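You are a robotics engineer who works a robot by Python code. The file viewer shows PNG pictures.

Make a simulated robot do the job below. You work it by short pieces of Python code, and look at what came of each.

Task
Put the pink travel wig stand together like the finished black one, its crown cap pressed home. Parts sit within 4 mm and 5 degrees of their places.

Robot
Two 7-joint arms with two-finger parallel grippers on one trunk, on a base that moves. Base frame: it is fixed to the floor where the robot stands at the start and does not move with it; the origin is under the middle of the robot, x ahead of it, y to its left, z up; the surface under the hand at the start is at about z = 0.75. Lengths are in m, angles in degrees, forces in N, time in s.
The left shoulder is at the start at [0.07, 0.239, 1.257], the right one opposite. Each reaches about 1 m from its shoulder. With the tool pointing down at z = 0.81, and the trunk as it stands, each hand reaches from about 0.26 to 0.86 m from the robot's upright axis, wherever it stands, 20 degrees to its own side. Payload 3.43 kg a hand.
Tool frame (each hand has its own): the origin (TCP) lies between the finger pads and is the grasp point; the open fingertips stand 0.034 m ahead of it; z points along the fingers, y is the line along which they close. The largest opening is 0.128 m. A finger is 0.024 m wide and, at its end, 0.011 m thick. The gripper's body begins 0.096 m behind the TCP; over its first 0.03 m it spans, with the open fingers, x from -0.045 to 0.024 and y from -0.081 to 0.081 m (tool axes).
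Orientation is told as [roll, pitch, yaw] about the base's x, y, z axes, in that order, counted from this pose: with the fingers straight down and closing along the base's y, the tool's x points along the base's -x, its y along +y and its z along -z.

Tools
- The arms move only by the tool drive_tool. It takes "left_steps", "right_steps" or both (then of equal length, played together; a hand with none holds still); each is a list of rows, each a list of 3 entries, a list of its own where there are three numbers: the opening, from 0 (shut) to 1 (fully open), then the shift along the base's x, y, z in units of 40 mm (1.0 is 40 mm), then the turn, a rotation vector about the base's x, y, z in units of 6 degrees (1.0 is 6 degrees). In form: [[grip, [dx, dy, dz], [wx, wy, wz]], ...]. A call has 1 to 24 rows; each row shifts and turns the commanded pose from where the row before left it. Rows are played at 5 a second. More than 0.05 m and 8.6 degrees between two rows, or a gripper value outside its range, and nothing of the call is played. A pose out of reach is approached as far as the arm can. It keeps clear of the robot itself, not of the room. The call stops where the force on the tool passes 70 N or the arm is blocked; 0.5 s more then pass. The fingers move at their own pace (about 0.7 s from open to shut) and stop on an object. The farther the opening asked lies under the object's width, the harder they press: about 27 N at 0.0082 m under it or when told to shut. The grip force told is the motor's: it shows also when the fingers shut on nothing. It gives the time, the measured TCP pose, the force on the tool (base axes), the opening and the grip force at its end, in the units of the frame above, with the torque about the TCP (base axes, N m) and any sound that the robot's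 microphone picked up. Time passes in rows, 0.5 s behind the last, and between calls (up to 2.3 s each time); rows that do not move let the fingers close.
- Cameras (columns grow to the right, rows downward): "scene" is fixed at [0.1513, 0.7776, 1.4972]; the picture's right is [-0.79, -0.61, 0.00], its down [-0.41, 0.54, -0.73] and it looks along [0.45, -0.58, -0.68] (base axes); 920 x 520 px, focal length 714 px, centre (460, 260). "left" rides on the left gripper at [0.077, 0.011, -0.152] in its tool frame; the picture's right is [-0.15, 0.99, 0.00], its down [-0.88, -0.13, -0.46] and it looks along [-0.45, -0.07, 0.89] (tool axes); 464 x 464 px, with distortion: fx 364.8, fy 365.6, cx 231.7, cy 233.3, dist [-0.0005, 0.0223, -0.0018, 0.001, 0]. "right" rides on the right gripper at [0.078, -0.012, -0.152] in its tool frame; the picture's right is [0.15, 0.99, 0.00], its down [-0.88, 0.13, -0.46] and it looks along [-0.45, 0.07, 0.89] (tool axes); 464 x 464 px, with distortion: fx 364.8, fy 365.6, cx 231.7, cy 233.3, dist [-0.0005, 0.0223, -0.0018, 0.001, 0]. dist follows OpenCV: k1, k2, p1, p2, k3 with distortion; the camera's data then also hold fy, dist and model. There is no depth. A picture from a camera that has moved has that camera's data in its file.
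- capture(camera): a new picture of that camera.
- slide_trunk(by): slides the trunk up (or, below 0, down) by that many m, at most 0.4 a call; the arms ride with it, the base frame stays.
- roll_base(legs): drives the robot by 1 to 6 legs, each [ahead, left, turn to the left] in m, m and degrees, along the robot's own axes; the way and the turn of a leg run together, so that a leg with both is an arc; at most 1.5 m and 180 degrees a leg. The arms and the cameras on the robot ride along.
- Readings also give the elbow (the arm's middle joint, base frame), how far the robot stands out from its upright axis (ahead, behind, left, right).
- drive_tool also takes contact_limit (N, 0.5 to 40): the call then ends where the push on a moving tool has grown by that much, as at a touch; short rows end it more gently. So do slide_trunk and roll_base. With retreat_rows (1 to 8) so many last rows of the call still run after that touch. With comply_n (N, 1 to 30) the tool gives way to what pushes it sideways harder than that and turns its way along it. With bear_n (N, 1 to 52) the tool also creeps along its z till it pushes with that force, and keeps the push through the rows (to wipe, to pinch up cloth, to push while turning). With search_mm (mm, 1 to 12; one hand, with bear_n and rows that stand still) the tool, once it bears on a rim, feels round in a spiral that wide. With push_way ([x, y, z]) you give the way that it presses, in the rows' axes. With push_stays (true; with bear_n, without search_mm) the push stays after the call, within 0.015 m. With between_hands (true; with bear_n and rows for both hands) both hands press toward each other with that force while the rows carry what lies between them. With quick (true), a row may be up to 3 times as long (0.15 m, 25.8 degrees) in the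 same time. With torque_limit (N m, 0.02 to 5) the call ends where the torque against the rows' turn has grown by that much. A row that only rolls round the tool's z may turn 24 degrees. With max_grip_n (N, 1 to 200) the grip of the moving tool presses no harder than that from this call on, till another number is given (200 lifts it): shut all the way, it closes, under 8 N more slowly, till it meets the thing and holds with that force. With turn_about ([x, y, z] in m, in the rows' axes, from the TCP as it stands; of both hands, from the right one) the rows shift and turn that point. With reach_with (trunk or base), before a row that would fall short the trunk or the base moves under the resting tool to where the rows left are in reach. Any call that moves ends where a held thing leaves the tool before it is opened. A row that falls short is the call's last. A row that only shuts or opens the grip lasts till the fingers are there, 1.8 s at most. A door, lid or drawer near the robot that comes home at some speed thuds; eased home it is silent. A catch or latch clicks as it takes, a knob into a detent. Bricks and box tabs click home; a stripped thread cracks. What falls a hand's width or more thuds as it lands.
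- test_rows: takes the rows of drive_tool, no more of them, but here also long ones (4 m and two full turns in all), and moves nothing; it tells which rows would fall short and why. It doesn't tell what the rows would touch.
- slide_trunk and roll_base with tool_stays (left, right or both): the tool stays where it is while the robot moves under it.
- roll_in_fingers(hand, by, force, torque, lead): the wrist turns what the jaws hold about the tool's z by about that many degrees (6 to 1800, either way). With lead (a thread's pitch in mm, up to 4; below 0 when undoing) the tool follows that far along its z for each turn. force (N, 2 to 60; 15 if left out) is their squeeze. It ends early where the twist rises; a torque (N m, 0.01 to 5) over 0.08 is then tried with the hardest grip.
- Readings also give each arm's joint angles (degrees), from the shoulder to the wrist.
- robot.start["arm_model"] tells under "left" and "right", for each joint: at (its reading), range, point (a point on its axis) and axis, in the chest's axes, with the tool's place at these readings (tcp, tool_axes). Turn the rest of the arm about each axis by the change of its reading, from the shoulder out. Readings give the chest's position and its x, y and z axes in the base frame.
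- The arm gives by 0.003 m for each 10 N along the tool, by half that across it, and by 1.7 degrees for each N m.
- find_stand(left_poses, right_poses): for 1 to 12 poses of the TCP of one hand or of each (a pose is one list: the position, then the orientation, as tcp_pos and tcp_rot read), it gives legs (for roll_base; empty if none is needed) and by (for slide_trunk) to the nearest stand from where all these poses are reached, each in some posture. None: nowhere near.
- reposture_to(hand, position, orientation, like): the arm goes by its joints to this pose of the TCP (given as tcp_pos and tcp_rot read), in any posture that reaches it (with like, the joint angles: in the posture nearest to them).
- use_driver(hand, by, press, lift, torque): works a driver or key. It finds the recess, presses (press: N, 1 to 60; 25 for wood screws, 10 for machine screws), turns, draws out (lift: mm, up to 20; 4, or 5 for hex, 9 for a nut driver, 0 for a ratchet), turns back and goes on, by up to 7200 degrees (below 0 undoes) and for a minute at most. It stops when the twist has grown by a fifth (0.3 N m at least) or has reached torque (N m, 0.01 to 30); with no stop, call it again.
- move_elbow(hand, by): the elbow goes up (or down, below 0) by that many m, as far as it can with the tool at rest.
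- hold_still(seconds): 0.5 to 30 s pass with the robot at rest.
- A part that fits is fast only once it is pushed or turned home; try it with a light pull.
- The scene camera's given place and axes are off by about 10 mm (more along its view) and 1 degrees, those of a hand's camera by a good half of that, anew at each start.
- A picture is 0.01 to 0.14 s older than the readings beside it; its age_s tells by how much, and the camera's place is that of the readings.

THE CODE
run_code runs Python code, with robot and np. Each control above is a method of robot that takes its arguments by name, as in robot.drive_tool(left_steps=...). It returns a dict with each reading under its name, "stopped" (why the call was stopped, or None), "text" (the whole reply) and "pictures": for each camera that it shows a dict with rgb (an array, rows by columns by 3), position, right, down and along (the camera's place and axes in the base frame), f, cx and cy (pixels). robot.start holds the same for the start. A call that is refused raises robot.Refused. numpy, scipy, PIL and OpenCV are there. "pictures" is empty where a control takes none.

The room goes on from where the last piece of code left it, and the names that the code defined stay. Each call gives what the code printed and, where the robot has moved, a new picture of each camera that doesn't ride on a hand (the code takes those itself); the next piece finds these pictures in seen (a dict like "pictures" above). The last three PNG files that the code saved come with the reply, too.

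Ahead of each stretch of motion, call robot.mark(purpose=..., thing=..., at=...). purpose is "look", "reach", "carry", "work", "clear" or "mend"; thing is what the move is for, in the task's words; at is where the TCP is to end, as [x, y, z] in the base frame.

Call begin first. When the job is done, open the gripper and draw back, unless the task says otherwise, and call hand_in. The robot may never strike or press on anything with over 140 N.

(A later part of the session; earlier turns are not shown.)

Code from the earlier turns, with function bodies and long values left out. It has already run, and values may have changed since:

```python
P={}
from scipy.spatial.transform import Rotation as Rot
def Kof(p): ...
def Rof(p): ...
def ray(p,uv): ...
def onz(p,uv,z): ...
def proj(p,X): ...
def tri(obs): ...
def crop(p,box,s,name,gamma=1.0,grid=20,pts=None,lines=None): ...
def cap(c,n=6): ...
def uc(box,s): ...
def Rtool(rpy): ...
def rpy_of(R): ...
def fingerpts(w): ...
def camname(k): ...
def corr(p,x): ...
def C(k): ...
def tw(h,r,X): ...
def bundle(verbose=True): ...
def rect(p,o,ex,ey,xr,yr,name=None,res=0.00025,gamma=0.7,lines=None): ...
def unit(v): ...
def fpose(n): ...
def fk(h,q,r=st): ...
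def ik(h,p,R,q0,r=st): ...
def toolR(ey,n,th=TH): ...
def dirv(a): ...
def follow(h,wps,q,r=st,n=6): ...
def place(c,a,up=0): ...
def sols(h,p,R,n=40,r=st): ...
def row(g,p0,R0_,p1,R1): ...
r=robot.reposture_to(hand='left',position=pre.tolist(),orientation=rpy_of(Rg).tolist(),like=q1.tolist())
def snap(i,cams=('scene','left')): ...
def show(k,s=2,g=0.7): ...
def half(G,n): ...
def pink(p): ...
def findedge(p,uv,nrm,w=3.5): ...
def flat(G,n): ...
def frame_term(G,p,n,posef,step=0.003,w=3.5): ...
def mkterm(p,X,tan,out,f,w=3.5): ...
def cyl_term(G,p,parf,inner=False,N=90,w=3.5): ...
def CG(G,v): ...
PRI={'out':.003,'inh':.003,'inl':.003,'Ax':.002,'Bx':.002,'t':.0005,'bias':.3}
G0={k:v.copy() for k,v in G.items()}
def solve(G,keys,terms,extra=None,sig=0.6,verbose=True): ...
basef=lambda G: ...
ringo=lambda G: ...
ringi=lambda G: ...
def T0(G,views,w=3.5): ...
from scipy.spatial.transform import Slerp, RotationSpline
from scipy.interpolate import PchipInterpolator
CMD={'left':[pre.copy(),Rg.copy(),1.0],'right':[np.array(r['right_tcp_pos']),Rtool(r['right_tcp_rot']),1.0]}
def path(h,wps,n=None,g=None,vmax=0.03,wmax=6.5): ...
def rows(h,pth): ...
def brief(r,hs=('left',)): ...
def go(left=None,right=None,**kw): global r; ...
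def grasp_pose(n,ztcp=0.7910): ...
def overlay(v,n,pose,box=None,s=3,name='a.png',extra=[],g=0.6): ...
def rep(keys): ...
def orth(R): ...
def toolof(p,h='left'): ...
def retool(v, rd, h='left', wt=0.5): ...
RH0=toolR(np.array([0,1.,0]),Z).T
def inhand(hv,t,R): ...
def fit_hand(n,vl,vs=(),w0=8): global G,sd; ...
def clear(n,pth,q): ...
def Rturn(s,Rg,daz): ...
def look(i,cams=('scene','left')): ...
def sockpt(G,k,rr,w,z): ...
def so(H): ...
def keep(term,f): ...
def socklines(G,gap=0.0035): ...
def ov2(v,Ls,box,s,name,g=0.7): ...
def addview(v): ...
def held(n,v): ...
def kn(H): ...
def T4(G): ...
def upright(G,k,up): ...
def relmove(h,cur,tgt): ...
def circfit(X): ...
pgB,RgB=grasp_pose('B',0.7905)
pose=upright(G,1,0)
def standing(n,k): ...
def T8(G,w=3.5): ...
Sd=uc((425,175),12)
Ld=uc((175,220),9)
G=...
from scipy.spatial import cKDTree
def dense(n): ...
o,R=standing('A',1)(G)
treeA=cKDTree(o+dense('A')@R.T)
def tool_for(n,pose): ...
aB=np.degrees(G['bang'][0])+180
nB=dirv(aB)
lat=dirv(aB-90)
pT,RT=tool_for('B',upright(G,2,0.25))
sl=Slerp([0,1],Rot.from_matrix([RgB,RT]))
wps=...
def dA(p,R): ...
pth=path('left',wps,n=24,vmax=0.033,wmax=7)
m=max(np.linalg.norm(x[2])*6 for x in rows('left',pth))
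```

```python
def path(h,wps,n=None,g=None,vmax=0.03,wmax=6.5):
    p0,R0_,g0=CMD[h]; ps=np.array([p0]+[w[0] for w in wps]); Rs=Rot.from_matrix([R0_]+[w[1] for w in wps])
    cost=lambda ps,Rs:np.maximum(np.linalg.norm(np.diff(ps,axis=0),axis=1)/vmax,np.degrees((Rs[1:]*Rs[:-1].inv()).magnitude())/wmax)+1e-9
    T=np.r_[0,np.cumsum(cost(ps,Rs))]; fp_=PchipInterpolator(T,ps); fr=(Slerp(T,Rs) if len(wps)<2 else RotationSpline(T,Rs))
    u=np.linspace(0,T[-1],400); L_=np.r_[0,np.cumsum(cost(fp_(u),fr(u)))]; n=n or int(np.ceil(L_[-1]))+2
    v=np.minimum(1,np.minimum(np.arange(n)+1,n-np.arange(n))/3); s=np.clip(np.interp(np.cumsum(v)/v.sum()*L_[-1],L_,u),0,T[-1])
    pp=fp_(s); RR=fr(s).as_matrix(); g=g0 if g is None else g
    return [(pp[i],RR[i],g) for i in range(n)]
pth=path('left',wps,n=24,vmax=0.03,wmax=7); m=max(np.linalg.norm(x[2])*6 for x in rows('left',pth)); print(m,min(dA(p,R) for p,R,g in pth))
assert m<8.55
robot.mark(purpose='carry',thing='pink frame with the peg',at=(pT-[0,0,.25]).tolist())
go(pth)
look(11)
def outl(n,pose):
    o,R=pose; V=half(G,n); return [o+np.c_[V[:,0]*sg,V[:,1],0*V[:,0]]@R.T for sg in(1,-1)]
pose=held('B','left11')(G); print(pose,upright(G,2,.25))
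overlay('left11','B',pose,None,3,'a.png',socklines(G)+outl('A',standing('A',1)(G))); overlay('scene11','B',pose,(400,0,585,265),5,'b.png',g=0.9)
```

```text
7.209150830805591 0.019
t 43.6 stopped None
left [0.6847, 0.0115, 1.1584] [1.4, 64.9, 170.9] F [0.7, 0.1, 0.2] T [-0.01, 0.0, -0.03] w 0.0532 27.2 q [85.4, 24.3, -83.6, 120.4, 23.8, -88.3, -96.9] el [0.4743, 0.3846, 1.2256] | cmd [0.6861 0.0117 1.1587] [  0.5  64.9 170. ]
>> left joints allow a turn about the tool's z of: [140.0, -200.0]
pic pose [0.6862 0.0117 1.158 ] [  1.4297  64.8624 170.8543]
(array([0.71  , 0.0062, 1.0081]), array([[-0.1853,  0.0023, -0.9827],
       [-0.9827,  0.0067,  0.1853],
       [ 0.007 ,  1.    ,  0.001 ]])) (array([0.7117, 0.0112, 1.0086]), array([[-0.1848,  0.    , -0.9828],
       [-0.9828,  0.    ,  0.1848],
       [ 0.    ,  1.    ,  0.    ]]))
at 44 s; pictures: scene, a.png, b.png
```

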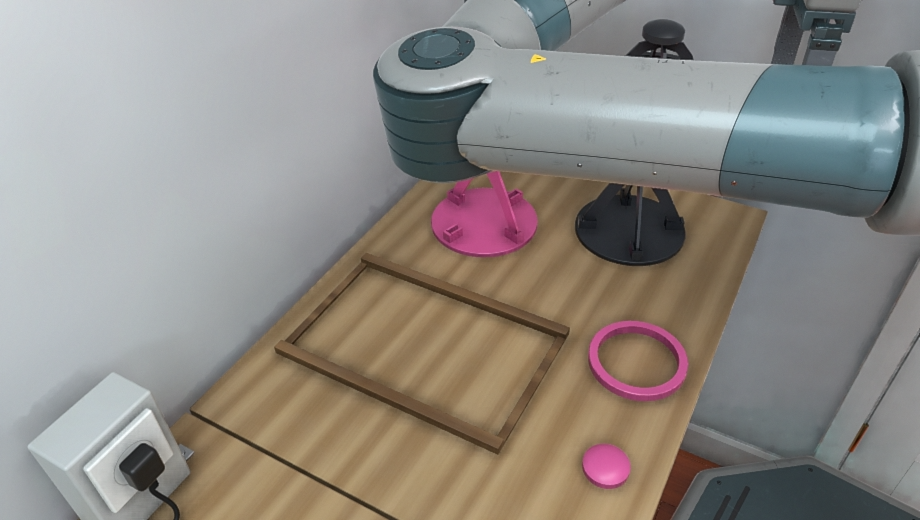

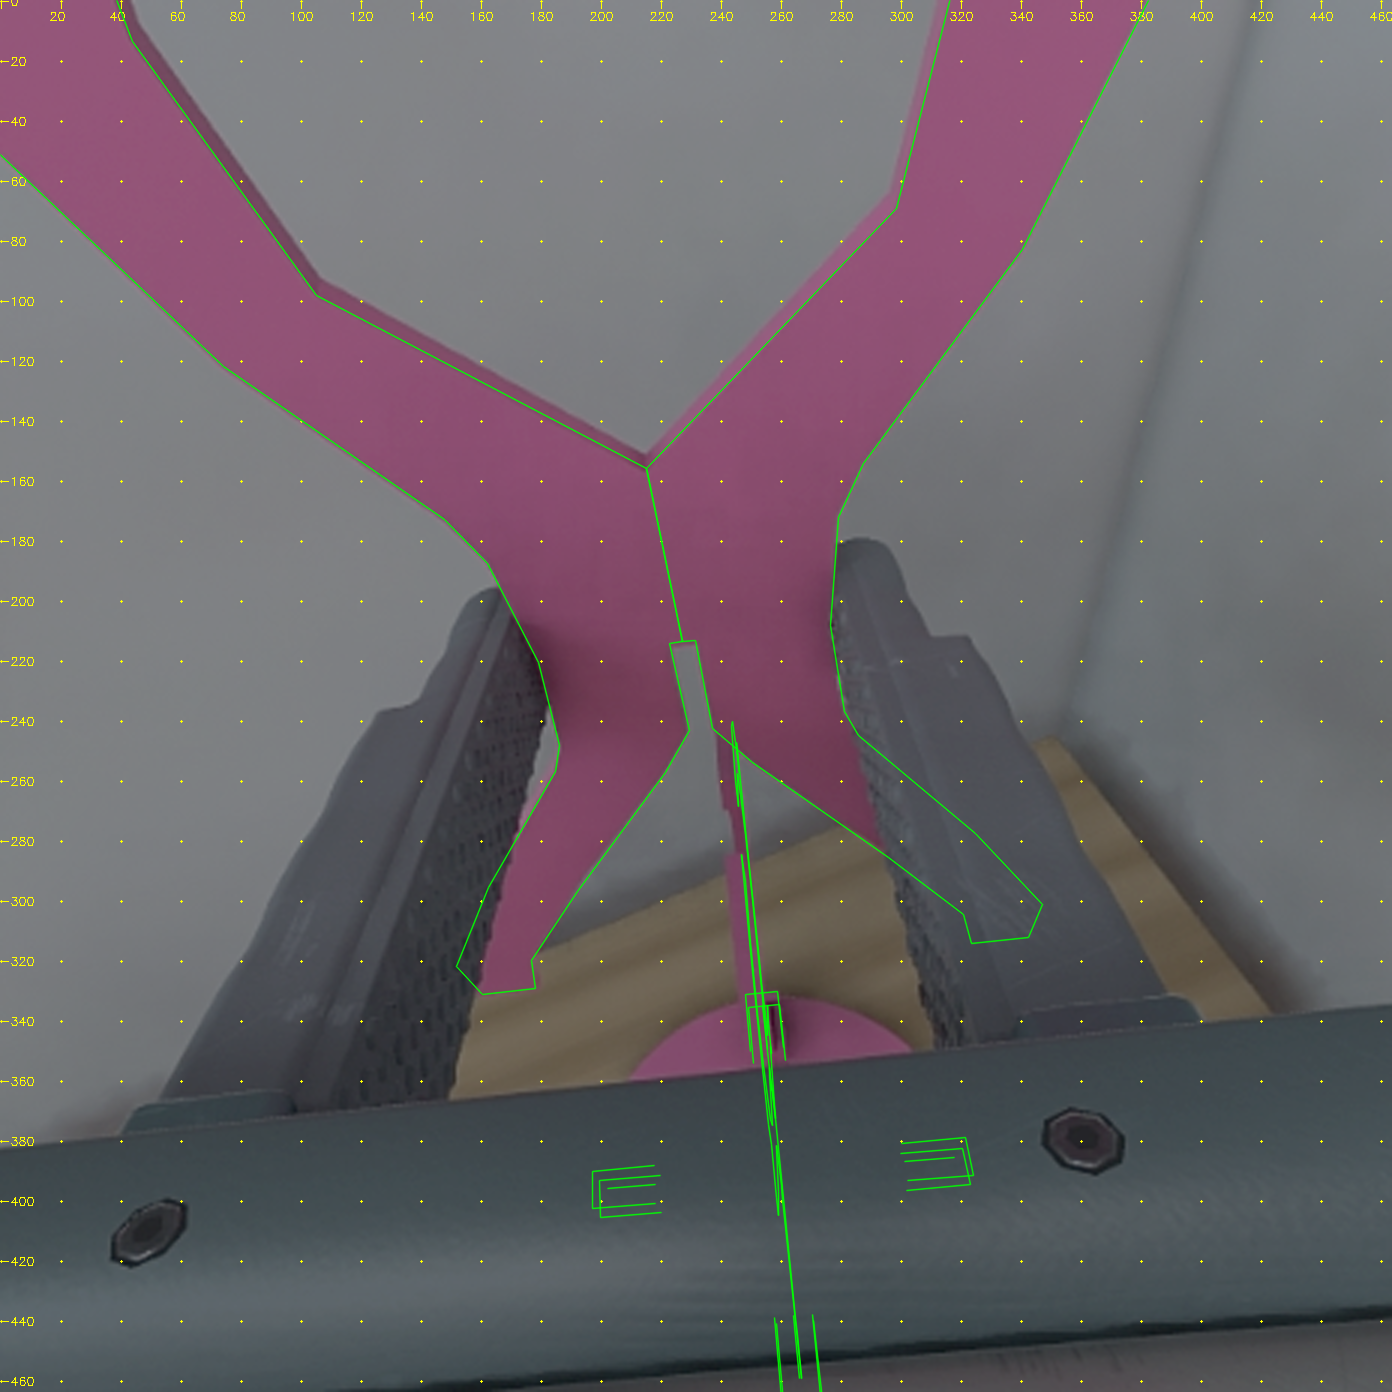

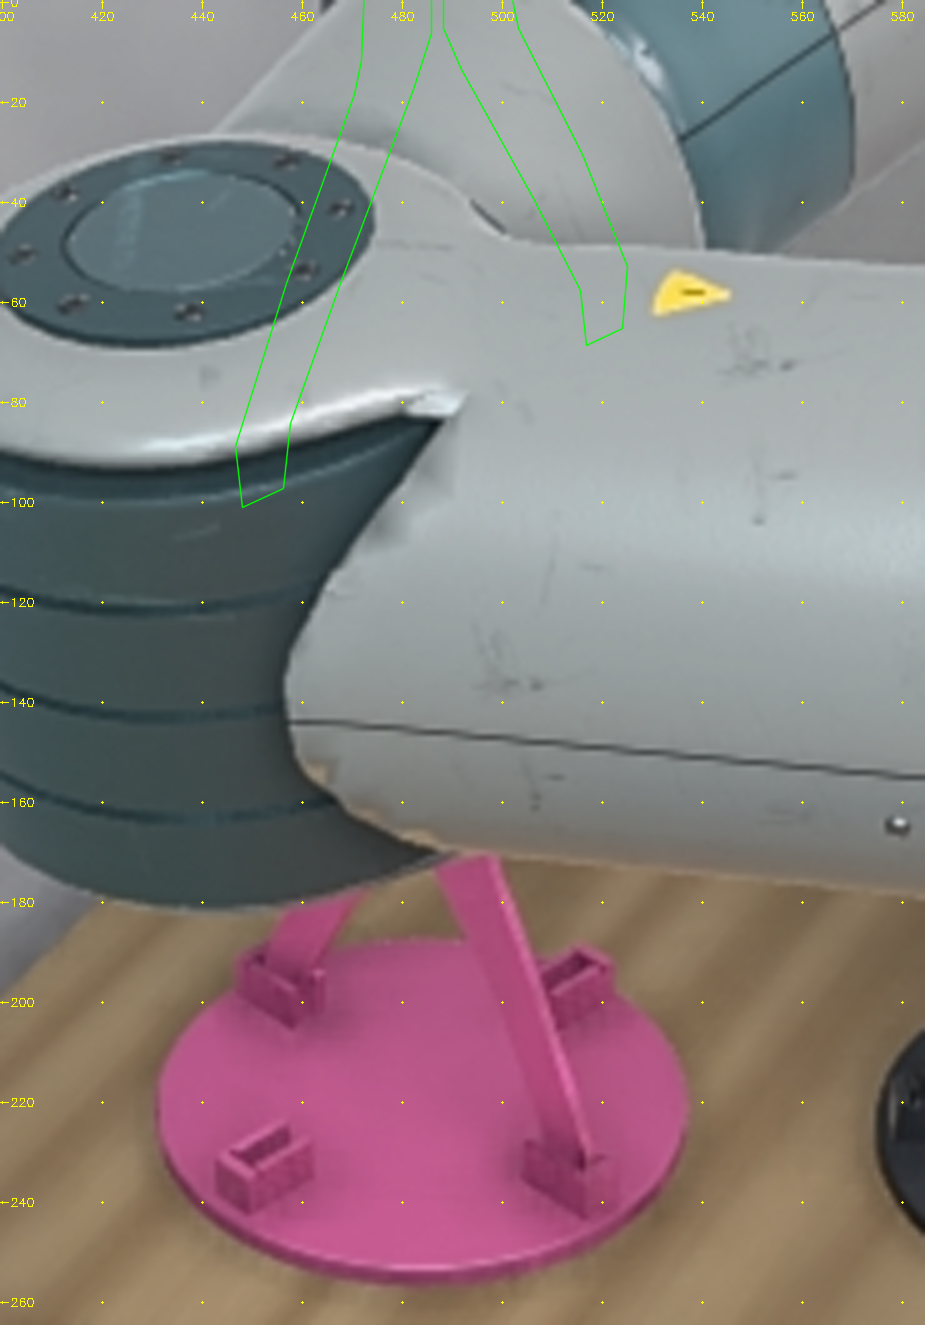

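```python
o,R=upright(G,2,.064); p1,R1=relmove('left',held('B','left11')(G),(o-0.003*lat,R)); print(p1,rpy_of(R1))
robot.mark(purpose='carry',thing='pink frame with the peg',at=(p1-[0,0,.064]).tolist())
go(path('left',[(p1,R1)],n=13))
look(12)
pose=held('B','left12')(G); print(pose,upright(G,2,.064))
overlay('left12','B',pose,None,3,'a.png',socklines(G)); overlay('scene12','B',pose,(400,0,585,265),5,'b.png',g=0.9)
crop(P['left12'],(140,190,330,380),7,'c.png',.6,grid=20)
```

```text
[0.687  0.0128 0.9732] [ -0.4826  65.0084 169.2154]
t 46.8 stopped None
left [0.6859, 0.0117, 0.9735] [-0.3, 64.8, 169.4] F [-0.1, -0.1, -0.7] T [0.01, -0.03, -0.01] w 0.0532 27.1 q [69.5, 24.1, -94.3, 113.4, 2.4, -79.8, -90.6] el [0.4461, 0.3844, 1.1107] | cmd [0.687  0.0128 0.9732] [ -0.5  65.  169.2]
>> left joints allow a turn about the tool's z of: [130.0, -200.0]
pic pose [0.6876 0.0135 0.9715] [ -0.3281  64.7667 169.3806]
(array([0.7114, 0.0091, 0.8223]), array([[-0.1839,  0.0018, -0.9829],
       [-0.9829, -0.0062,  0.1839],
       [-0.0058,  1.    ,  0.0029]])) (array([0.7117, 0.0112, 0.8226]), array([[-0.1848,  0.    , -0.9828],
       [-0.9828,  0.    ,  0.1848],
       [ 0.    ,  1.    ,  0.    ]]))
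at 47 s; pictures: scene, a.png, b.png, c.png
```

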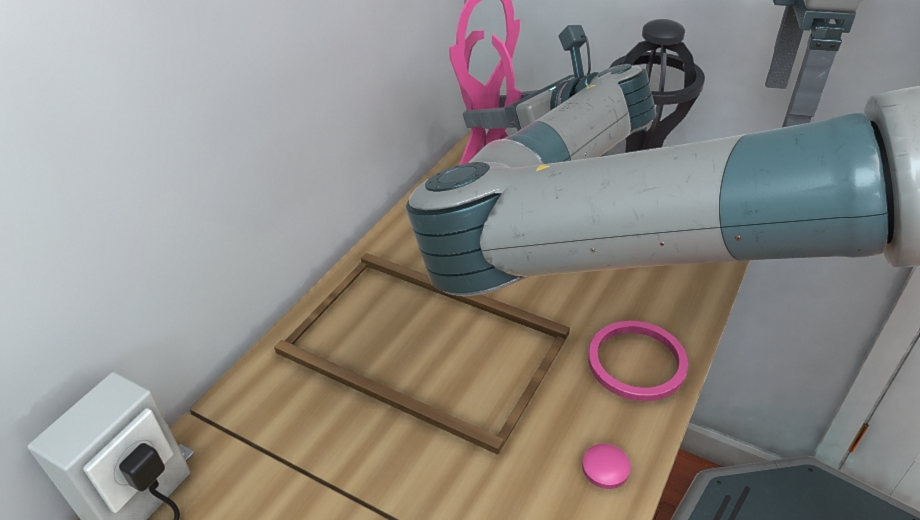

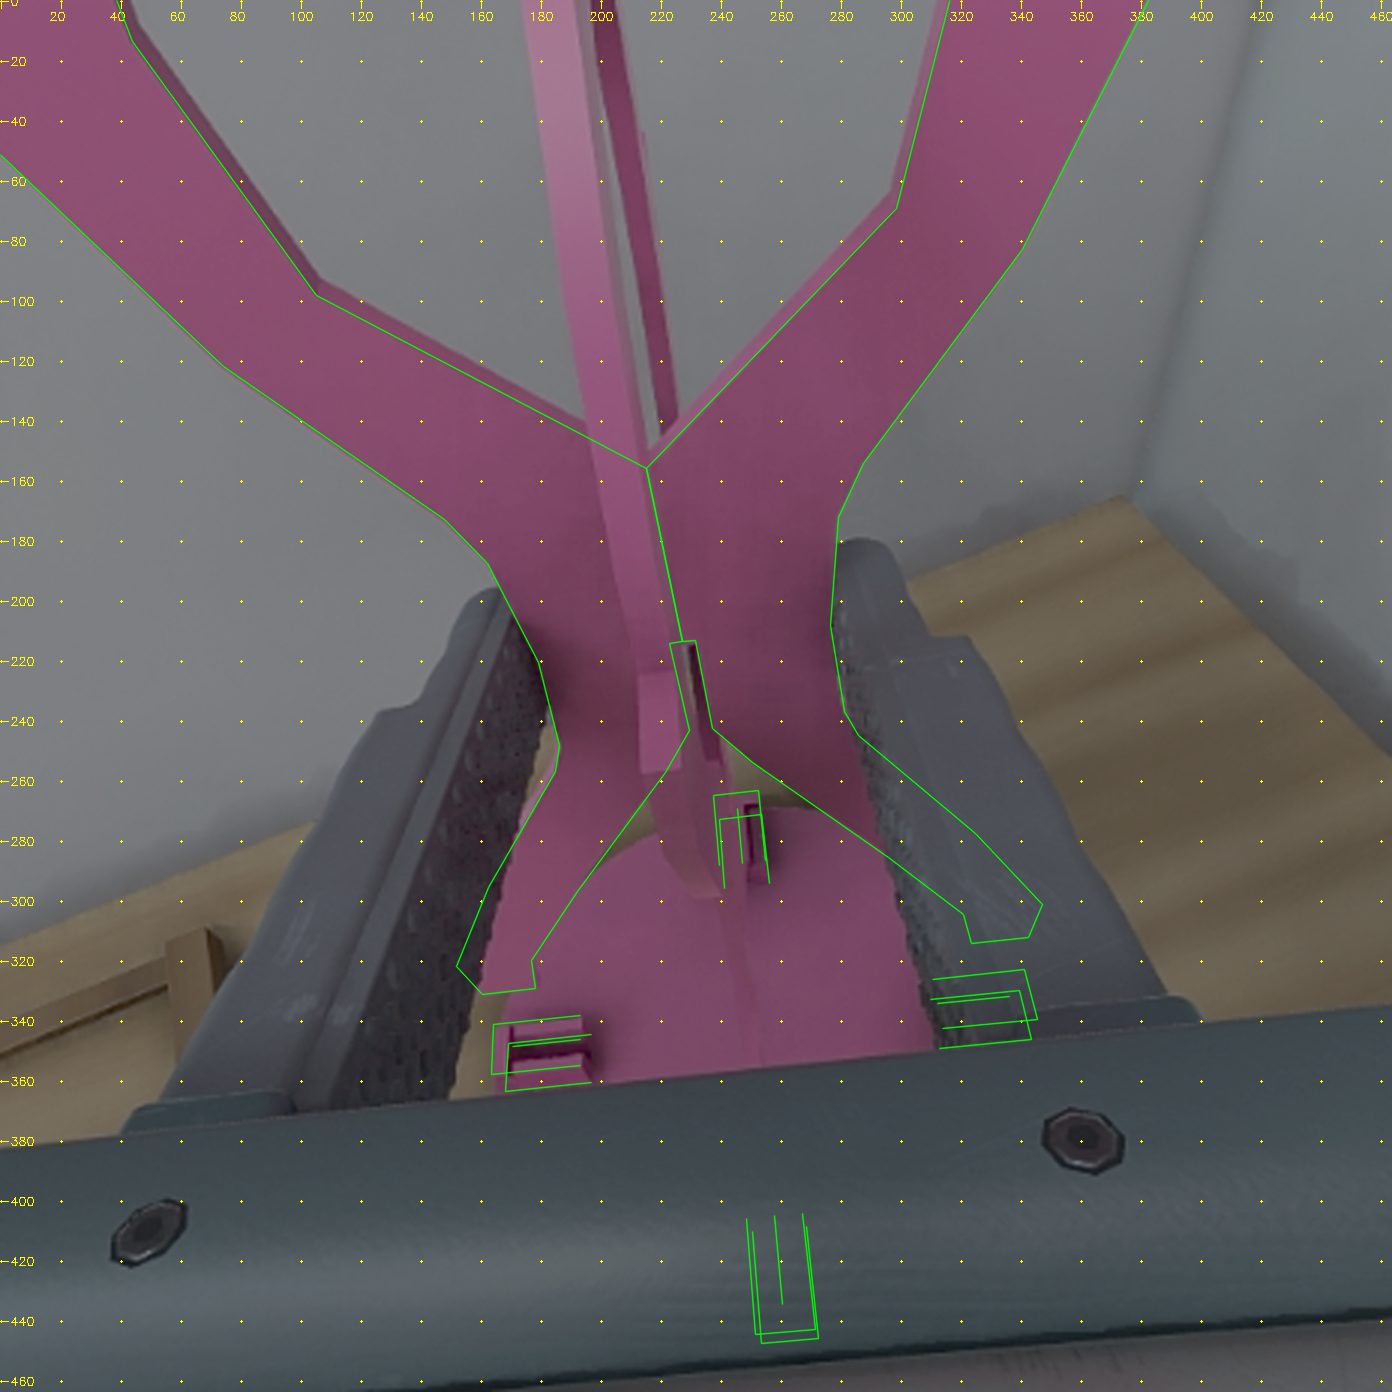

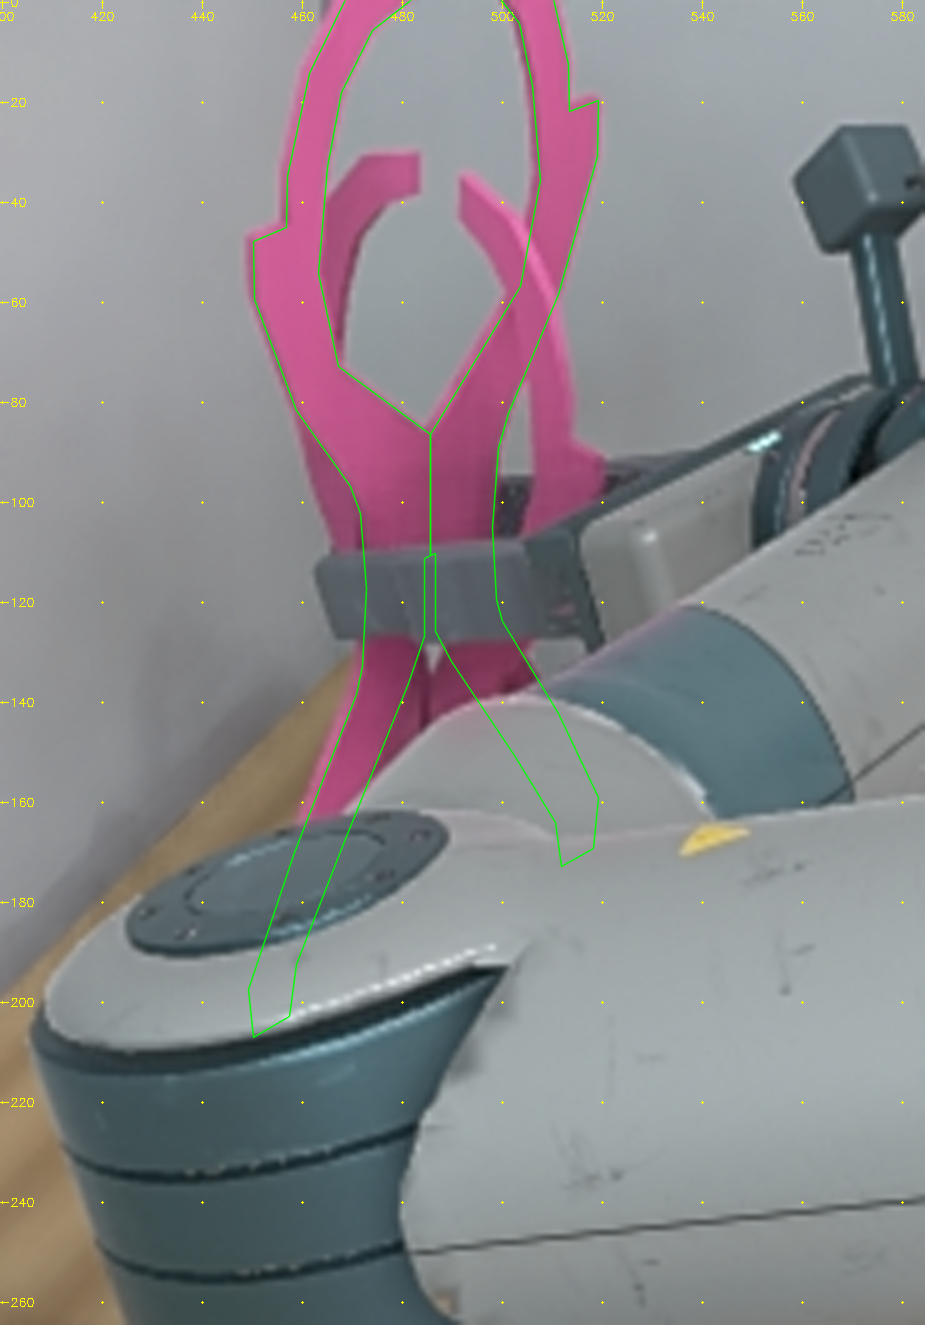

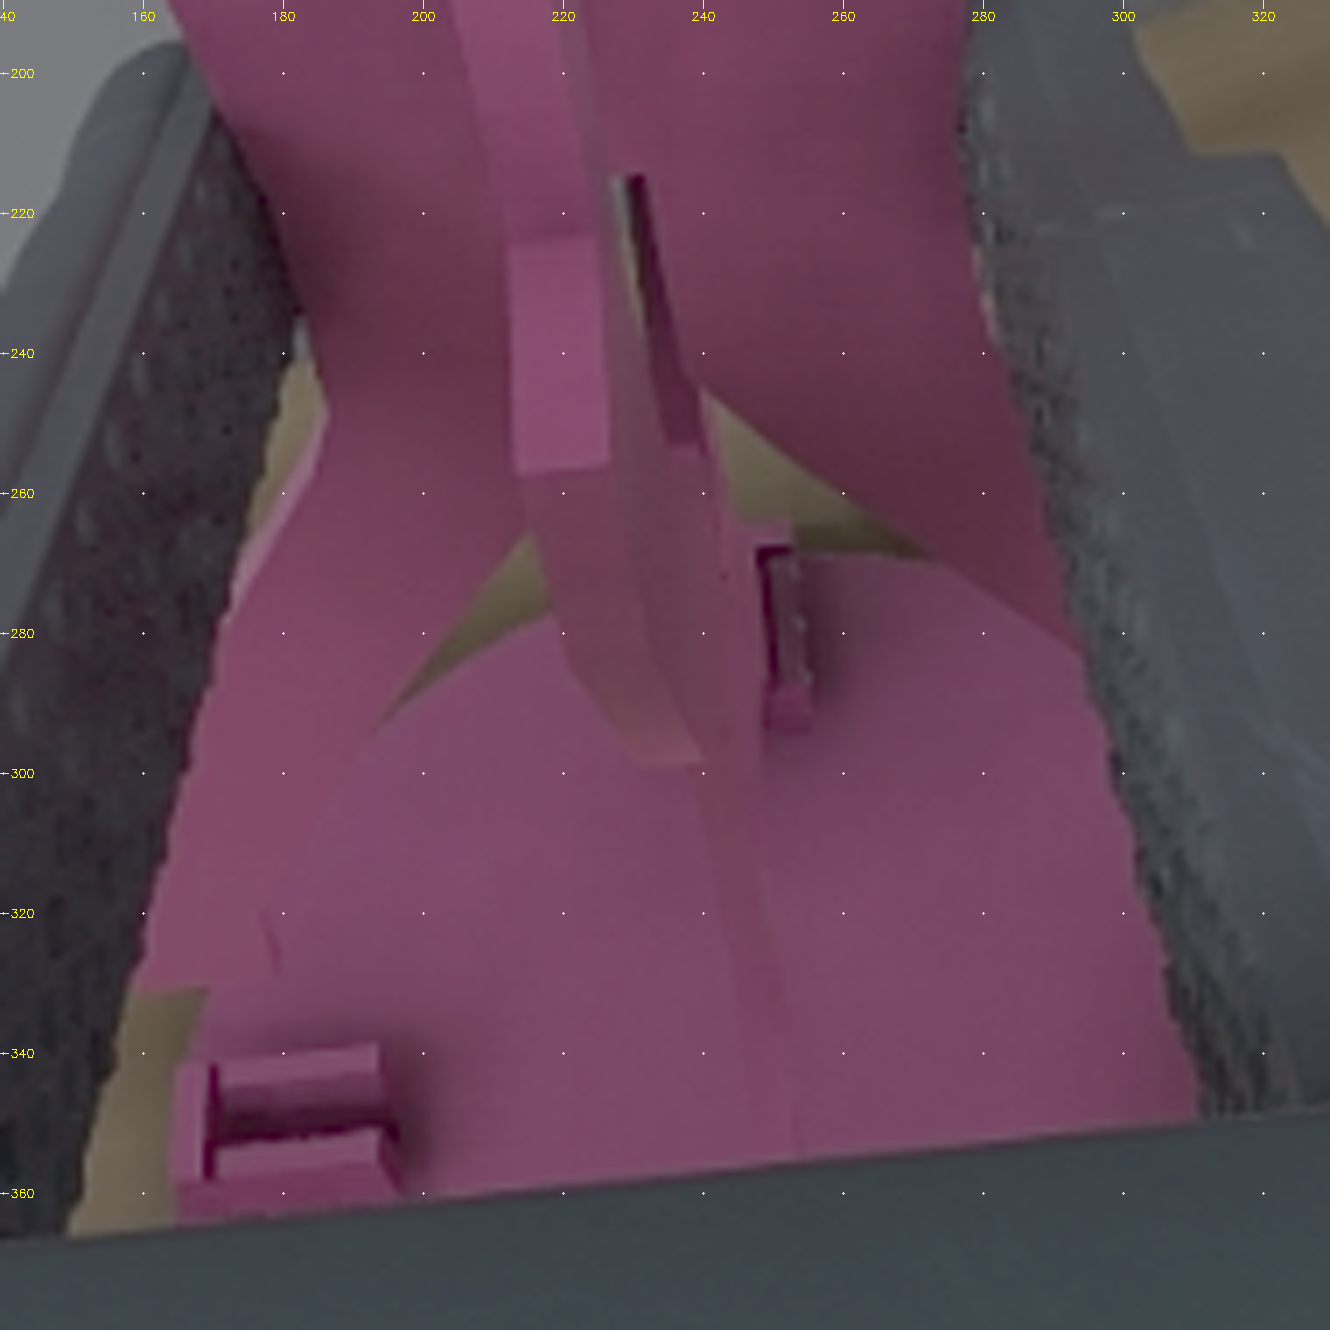

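```python
Le=uc((140,190),7)
SO=[('left12',1,0,-1,1,Le(377,1043)),('left12',1,0,1,1,Le(380,1162)),('left12',1,1,-1,1,Le(175,1063)),('left12',1,1,1,1,Le(175,1184)),('left12',0,0,-1,0,Le(812,730)),('left12',0,1,-1,1,Le(792,518))]
def shA(H):
    o,R=standing('A',1)(H); c=CG(H,'left12')
    return [(proj(c,o+R@[x,.2606,0])-Le(*uv))/2. for x,uv in((.066,(561,470)),(.054,(552,240)))]
G0['hB']=G['hB'].copy(); PRI['hB']=np.array([.004,.004,.002,.001,.0005,.001])
f=held('B','left12')
for it in range(2):
    G,sd=solve(G,['hB','dleft12'],[(v,frame_term(G,CG(G,v),'B',f)) for v in('left12','scene12')],lambda H:so(H)+shA(H))
rep(['hB','dleft12']); print(np.round(so(G),1).tolist(),shA(G))
def relp(pose,k):
    o,R=upright(G,k,0); return (R.T@(pose[0]-o)*1000).round(1),np.degrees(Rot.from_matrix(R.T@pose[1]).as_rotvec()).round(2)
print(relp(f(G),2))
p1,R1=relmove('left',f(G),upright(G,2,.021)); d=p1-CMD['left'][0]; print(d,rpy_of(R1))
if np.linalg.norm(d[:2])<0.005:
    robot.mark(purpose='work',thing='pink frame with the peg',at=(p1-[0,0,.021]).tolist())
    go(path('left',[(p1+[0,0,.03]-0.002*lat,R1),(p1,R1)],n=11),contact_limit=5)
    look(13); pose=held('B','left13')(G); print(relp(pose,2))
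    overlay('left13','B',pose,(140,190,330,380),7,'a.png',socklines(G)); overlay('scene13','B',pose,(400,0,585,265),5,'b.png',g=0.9)
    crop(P['left13'],(140,290,220,370),12,'c.png',.6,grid=20)
```

```text
[('left12', 124, 0.42), ('scene12', 173, 0.51)]
[('left12', 127, 0.45), ('scene12', 174, 0.53)]
hB [ 1.3  2.6 -3.2  0.9 -0.2 28.8] [1.2 2.1 0.8 0.1 0.1 0.2]
dleft12 [ 2.7 -3.9  3.7  1.4  0.5 -0.7] [1.  1.1 1.5 0.4 0.3 0.4]
[[0.1, -0.3], [-1.3, -1.6], [0.2, 0.3], [-2.2, -1.8], [1.6, 1.4], [-0.9, -0.6]] [array([ 0.1485, -1.1947]), array([ 0.2611, -0.2829])]
(array([ 2.2, 62.9, -1.2]), array([ 0.02,  0.42, -0.61]))
[-0.0004  0.0041 -0.0419] [  0.9655  64.9835 170.1078]
t 49.5 stopped None
left [0.6871, 0.0163, 0.9318] [1.7, 64.9, 170.5] F [-0.1, 0.9, -0.5] T [-0.02, 0.01, 0.02] w 0.0532 26.7 q [65.9, 24.8, -95.9, 110.7, -2.2, -75.8, -88.5] el [0.4359, 0.3892, 1.0864] | cmd [0.6866 0.0169 0.9313] [  1.   65.  170.1]
>> left joints allow a turn about the tool's z of: [130.0, -200.0]
pic pose [0.6866 0.0183 0.9309] [  1.9212  64.8008 170.7554]
(array([ 0.2, 21.3, -0.7]), array([-0.07, -0.22,  0.59]))
at 50 s; pictures: scene, a.png, b.png, c.png
```

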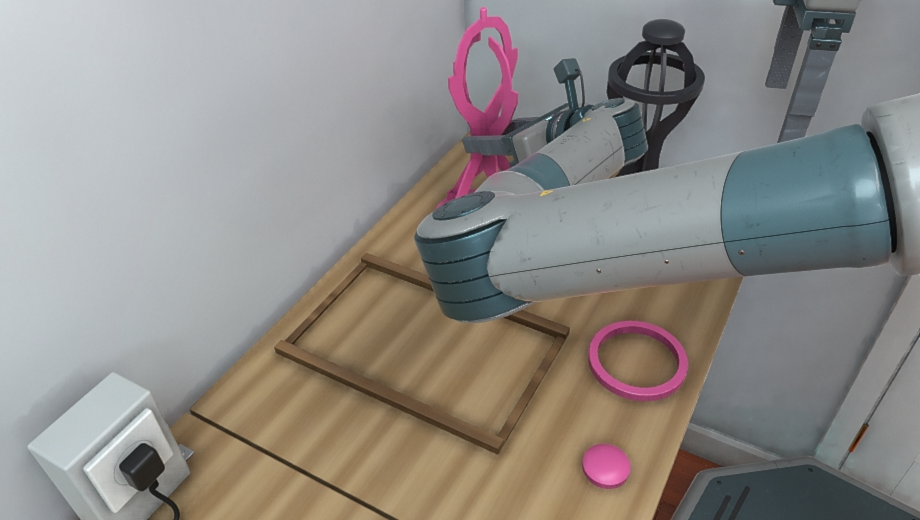

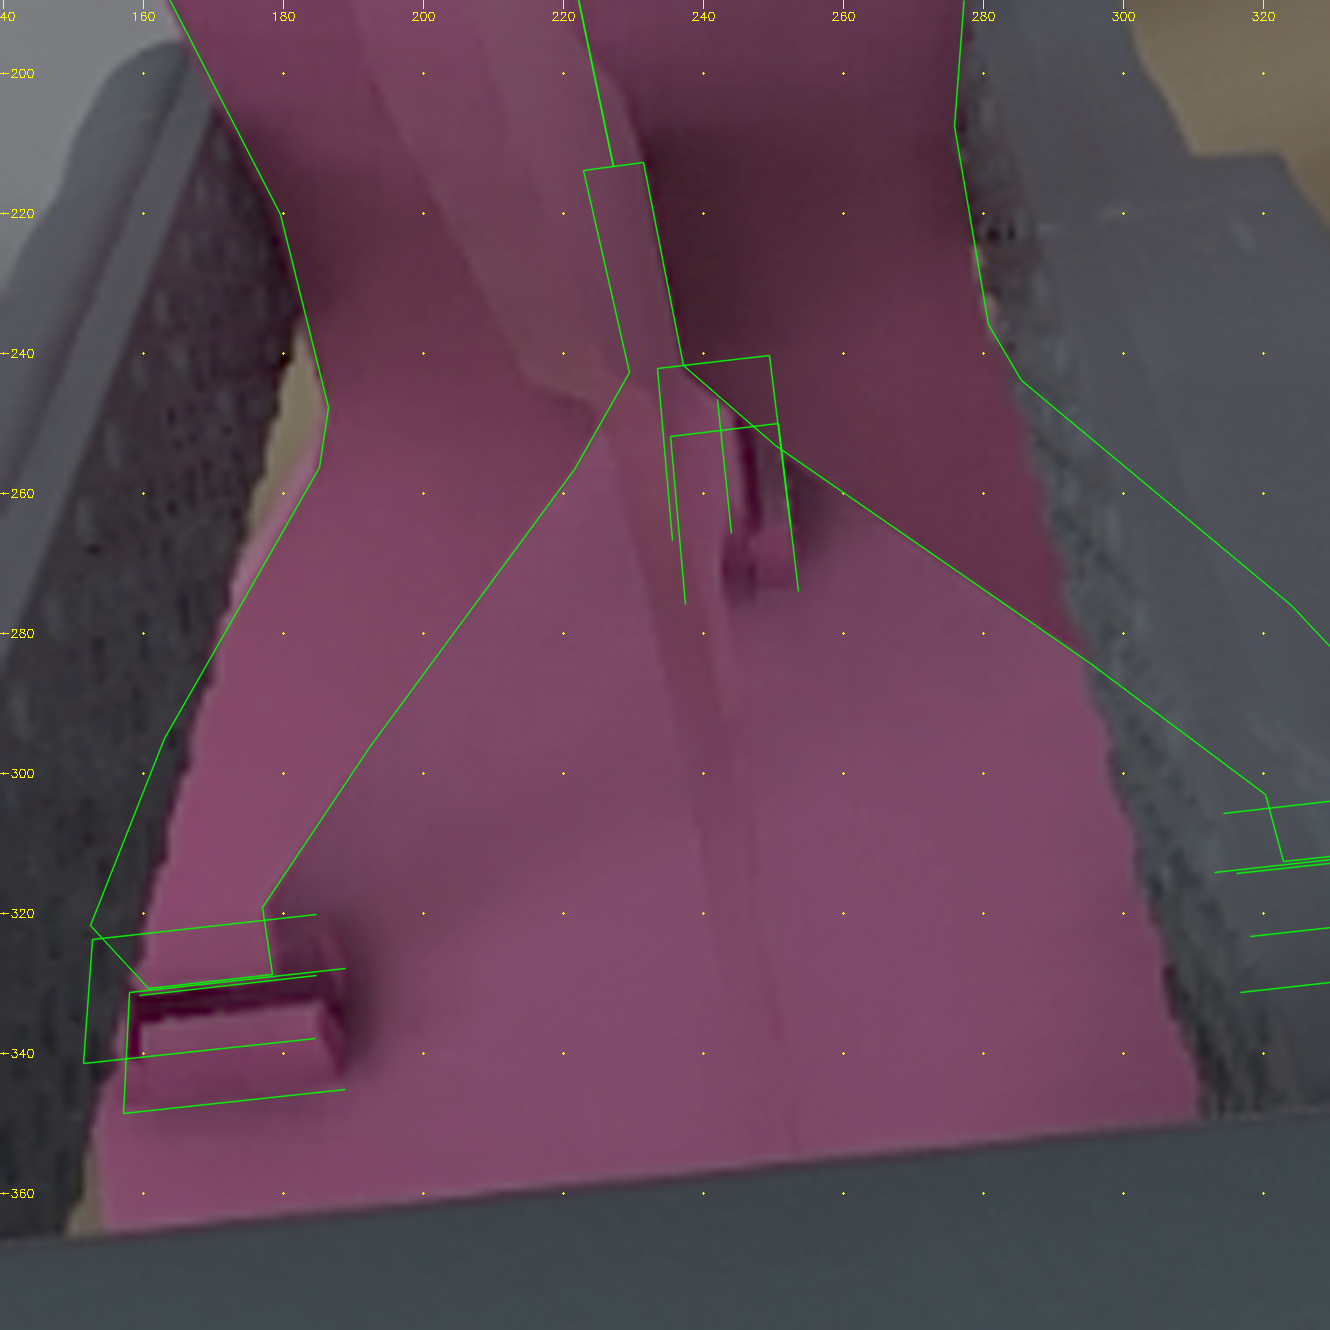

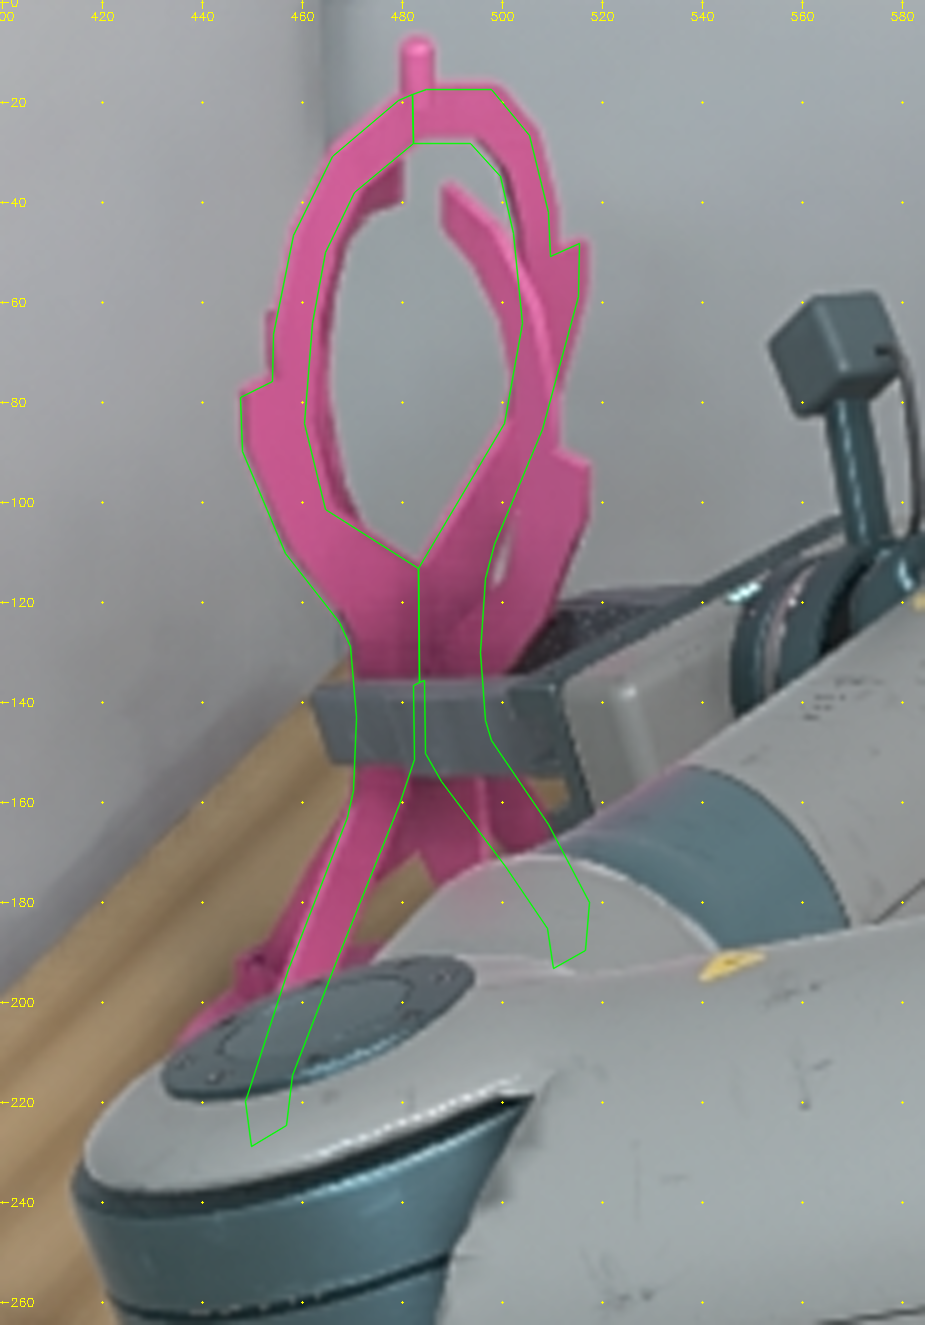

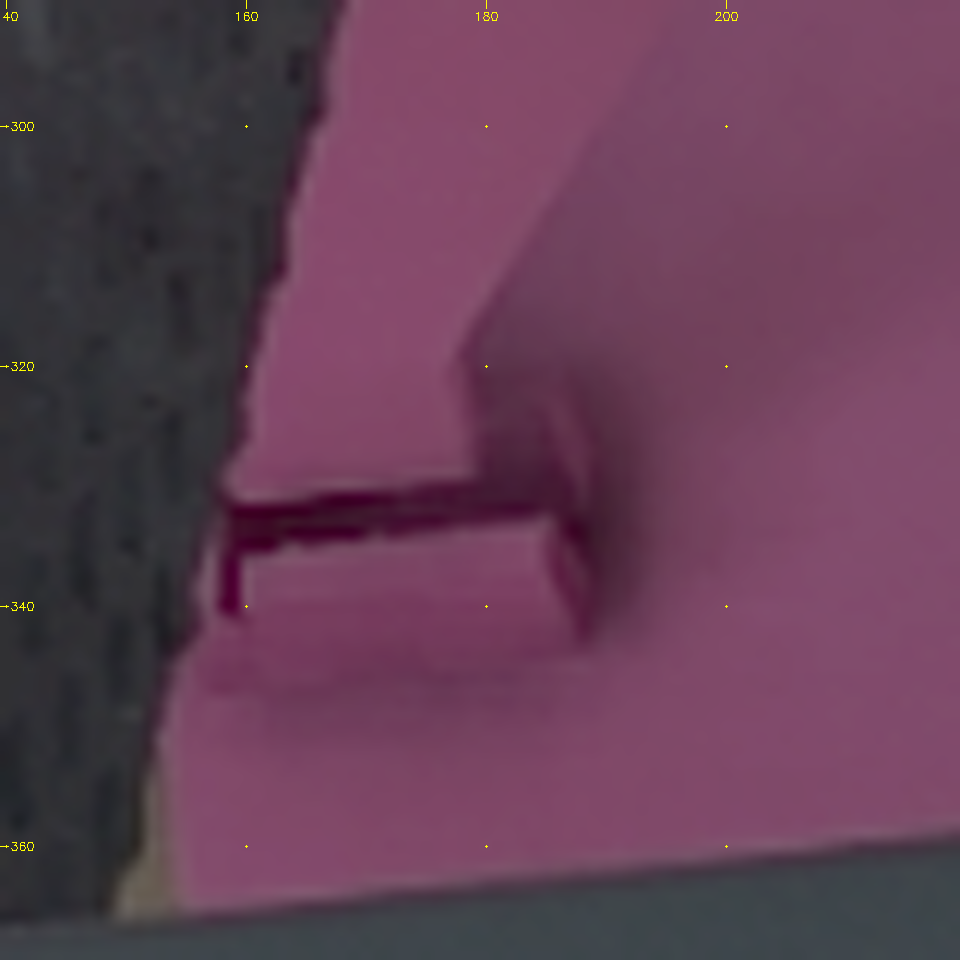

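```python
o,R=upright(G,2,.021); p1,R1=relmove('left',(o,R@Rot.from_rotvec([0,0,np.radians(.25)]).as_matrix()),(o,R))
robot.mark(purpose='work',thing='pink frame with the peg',at=(p1-[0,0,.022]).tolist())
go([(p1-[0,0,d],R1,0.0) for d in np.linspace(0.002,0.027,13)],contact_limit=8)
look(14); pose=held('B','left14')(G); print(relp(pose,2))
overlay('left14','B',pose,(140,190,330,380),7,'a.png',socklines(G)); crop(P['scene14'],(420,0,550,165),8,'b.png',.9)
```

```text
t 52.4 stopped None
left [0.6873, 0.015, 0.9079] [0.4, 64.9, 169.5] F [-0.4, -0.1, 5.6] T [-0.02, 0.03, 0.0] w 0.0532 26.8 q [63.9, 24.1, -96.8, 108.1, -4.8, -74.4, -87.7] el [0.4314, 0.3843, 1.0741] | cmd [0.6865 0.0163 0.9043] [  0.4  65.  169.6]
>> left joints allow a turn about the tool's z of: [130.0, -200.0]
pic pose [0.6877 0.0165 0.9072] [  0.4271  64.942  169.3801]
(array([-0. , -2.4, -1.8]), array([-0.01, -0.14, -0.01]))
at 52 s; pictures: scene, a.png, b.png
```

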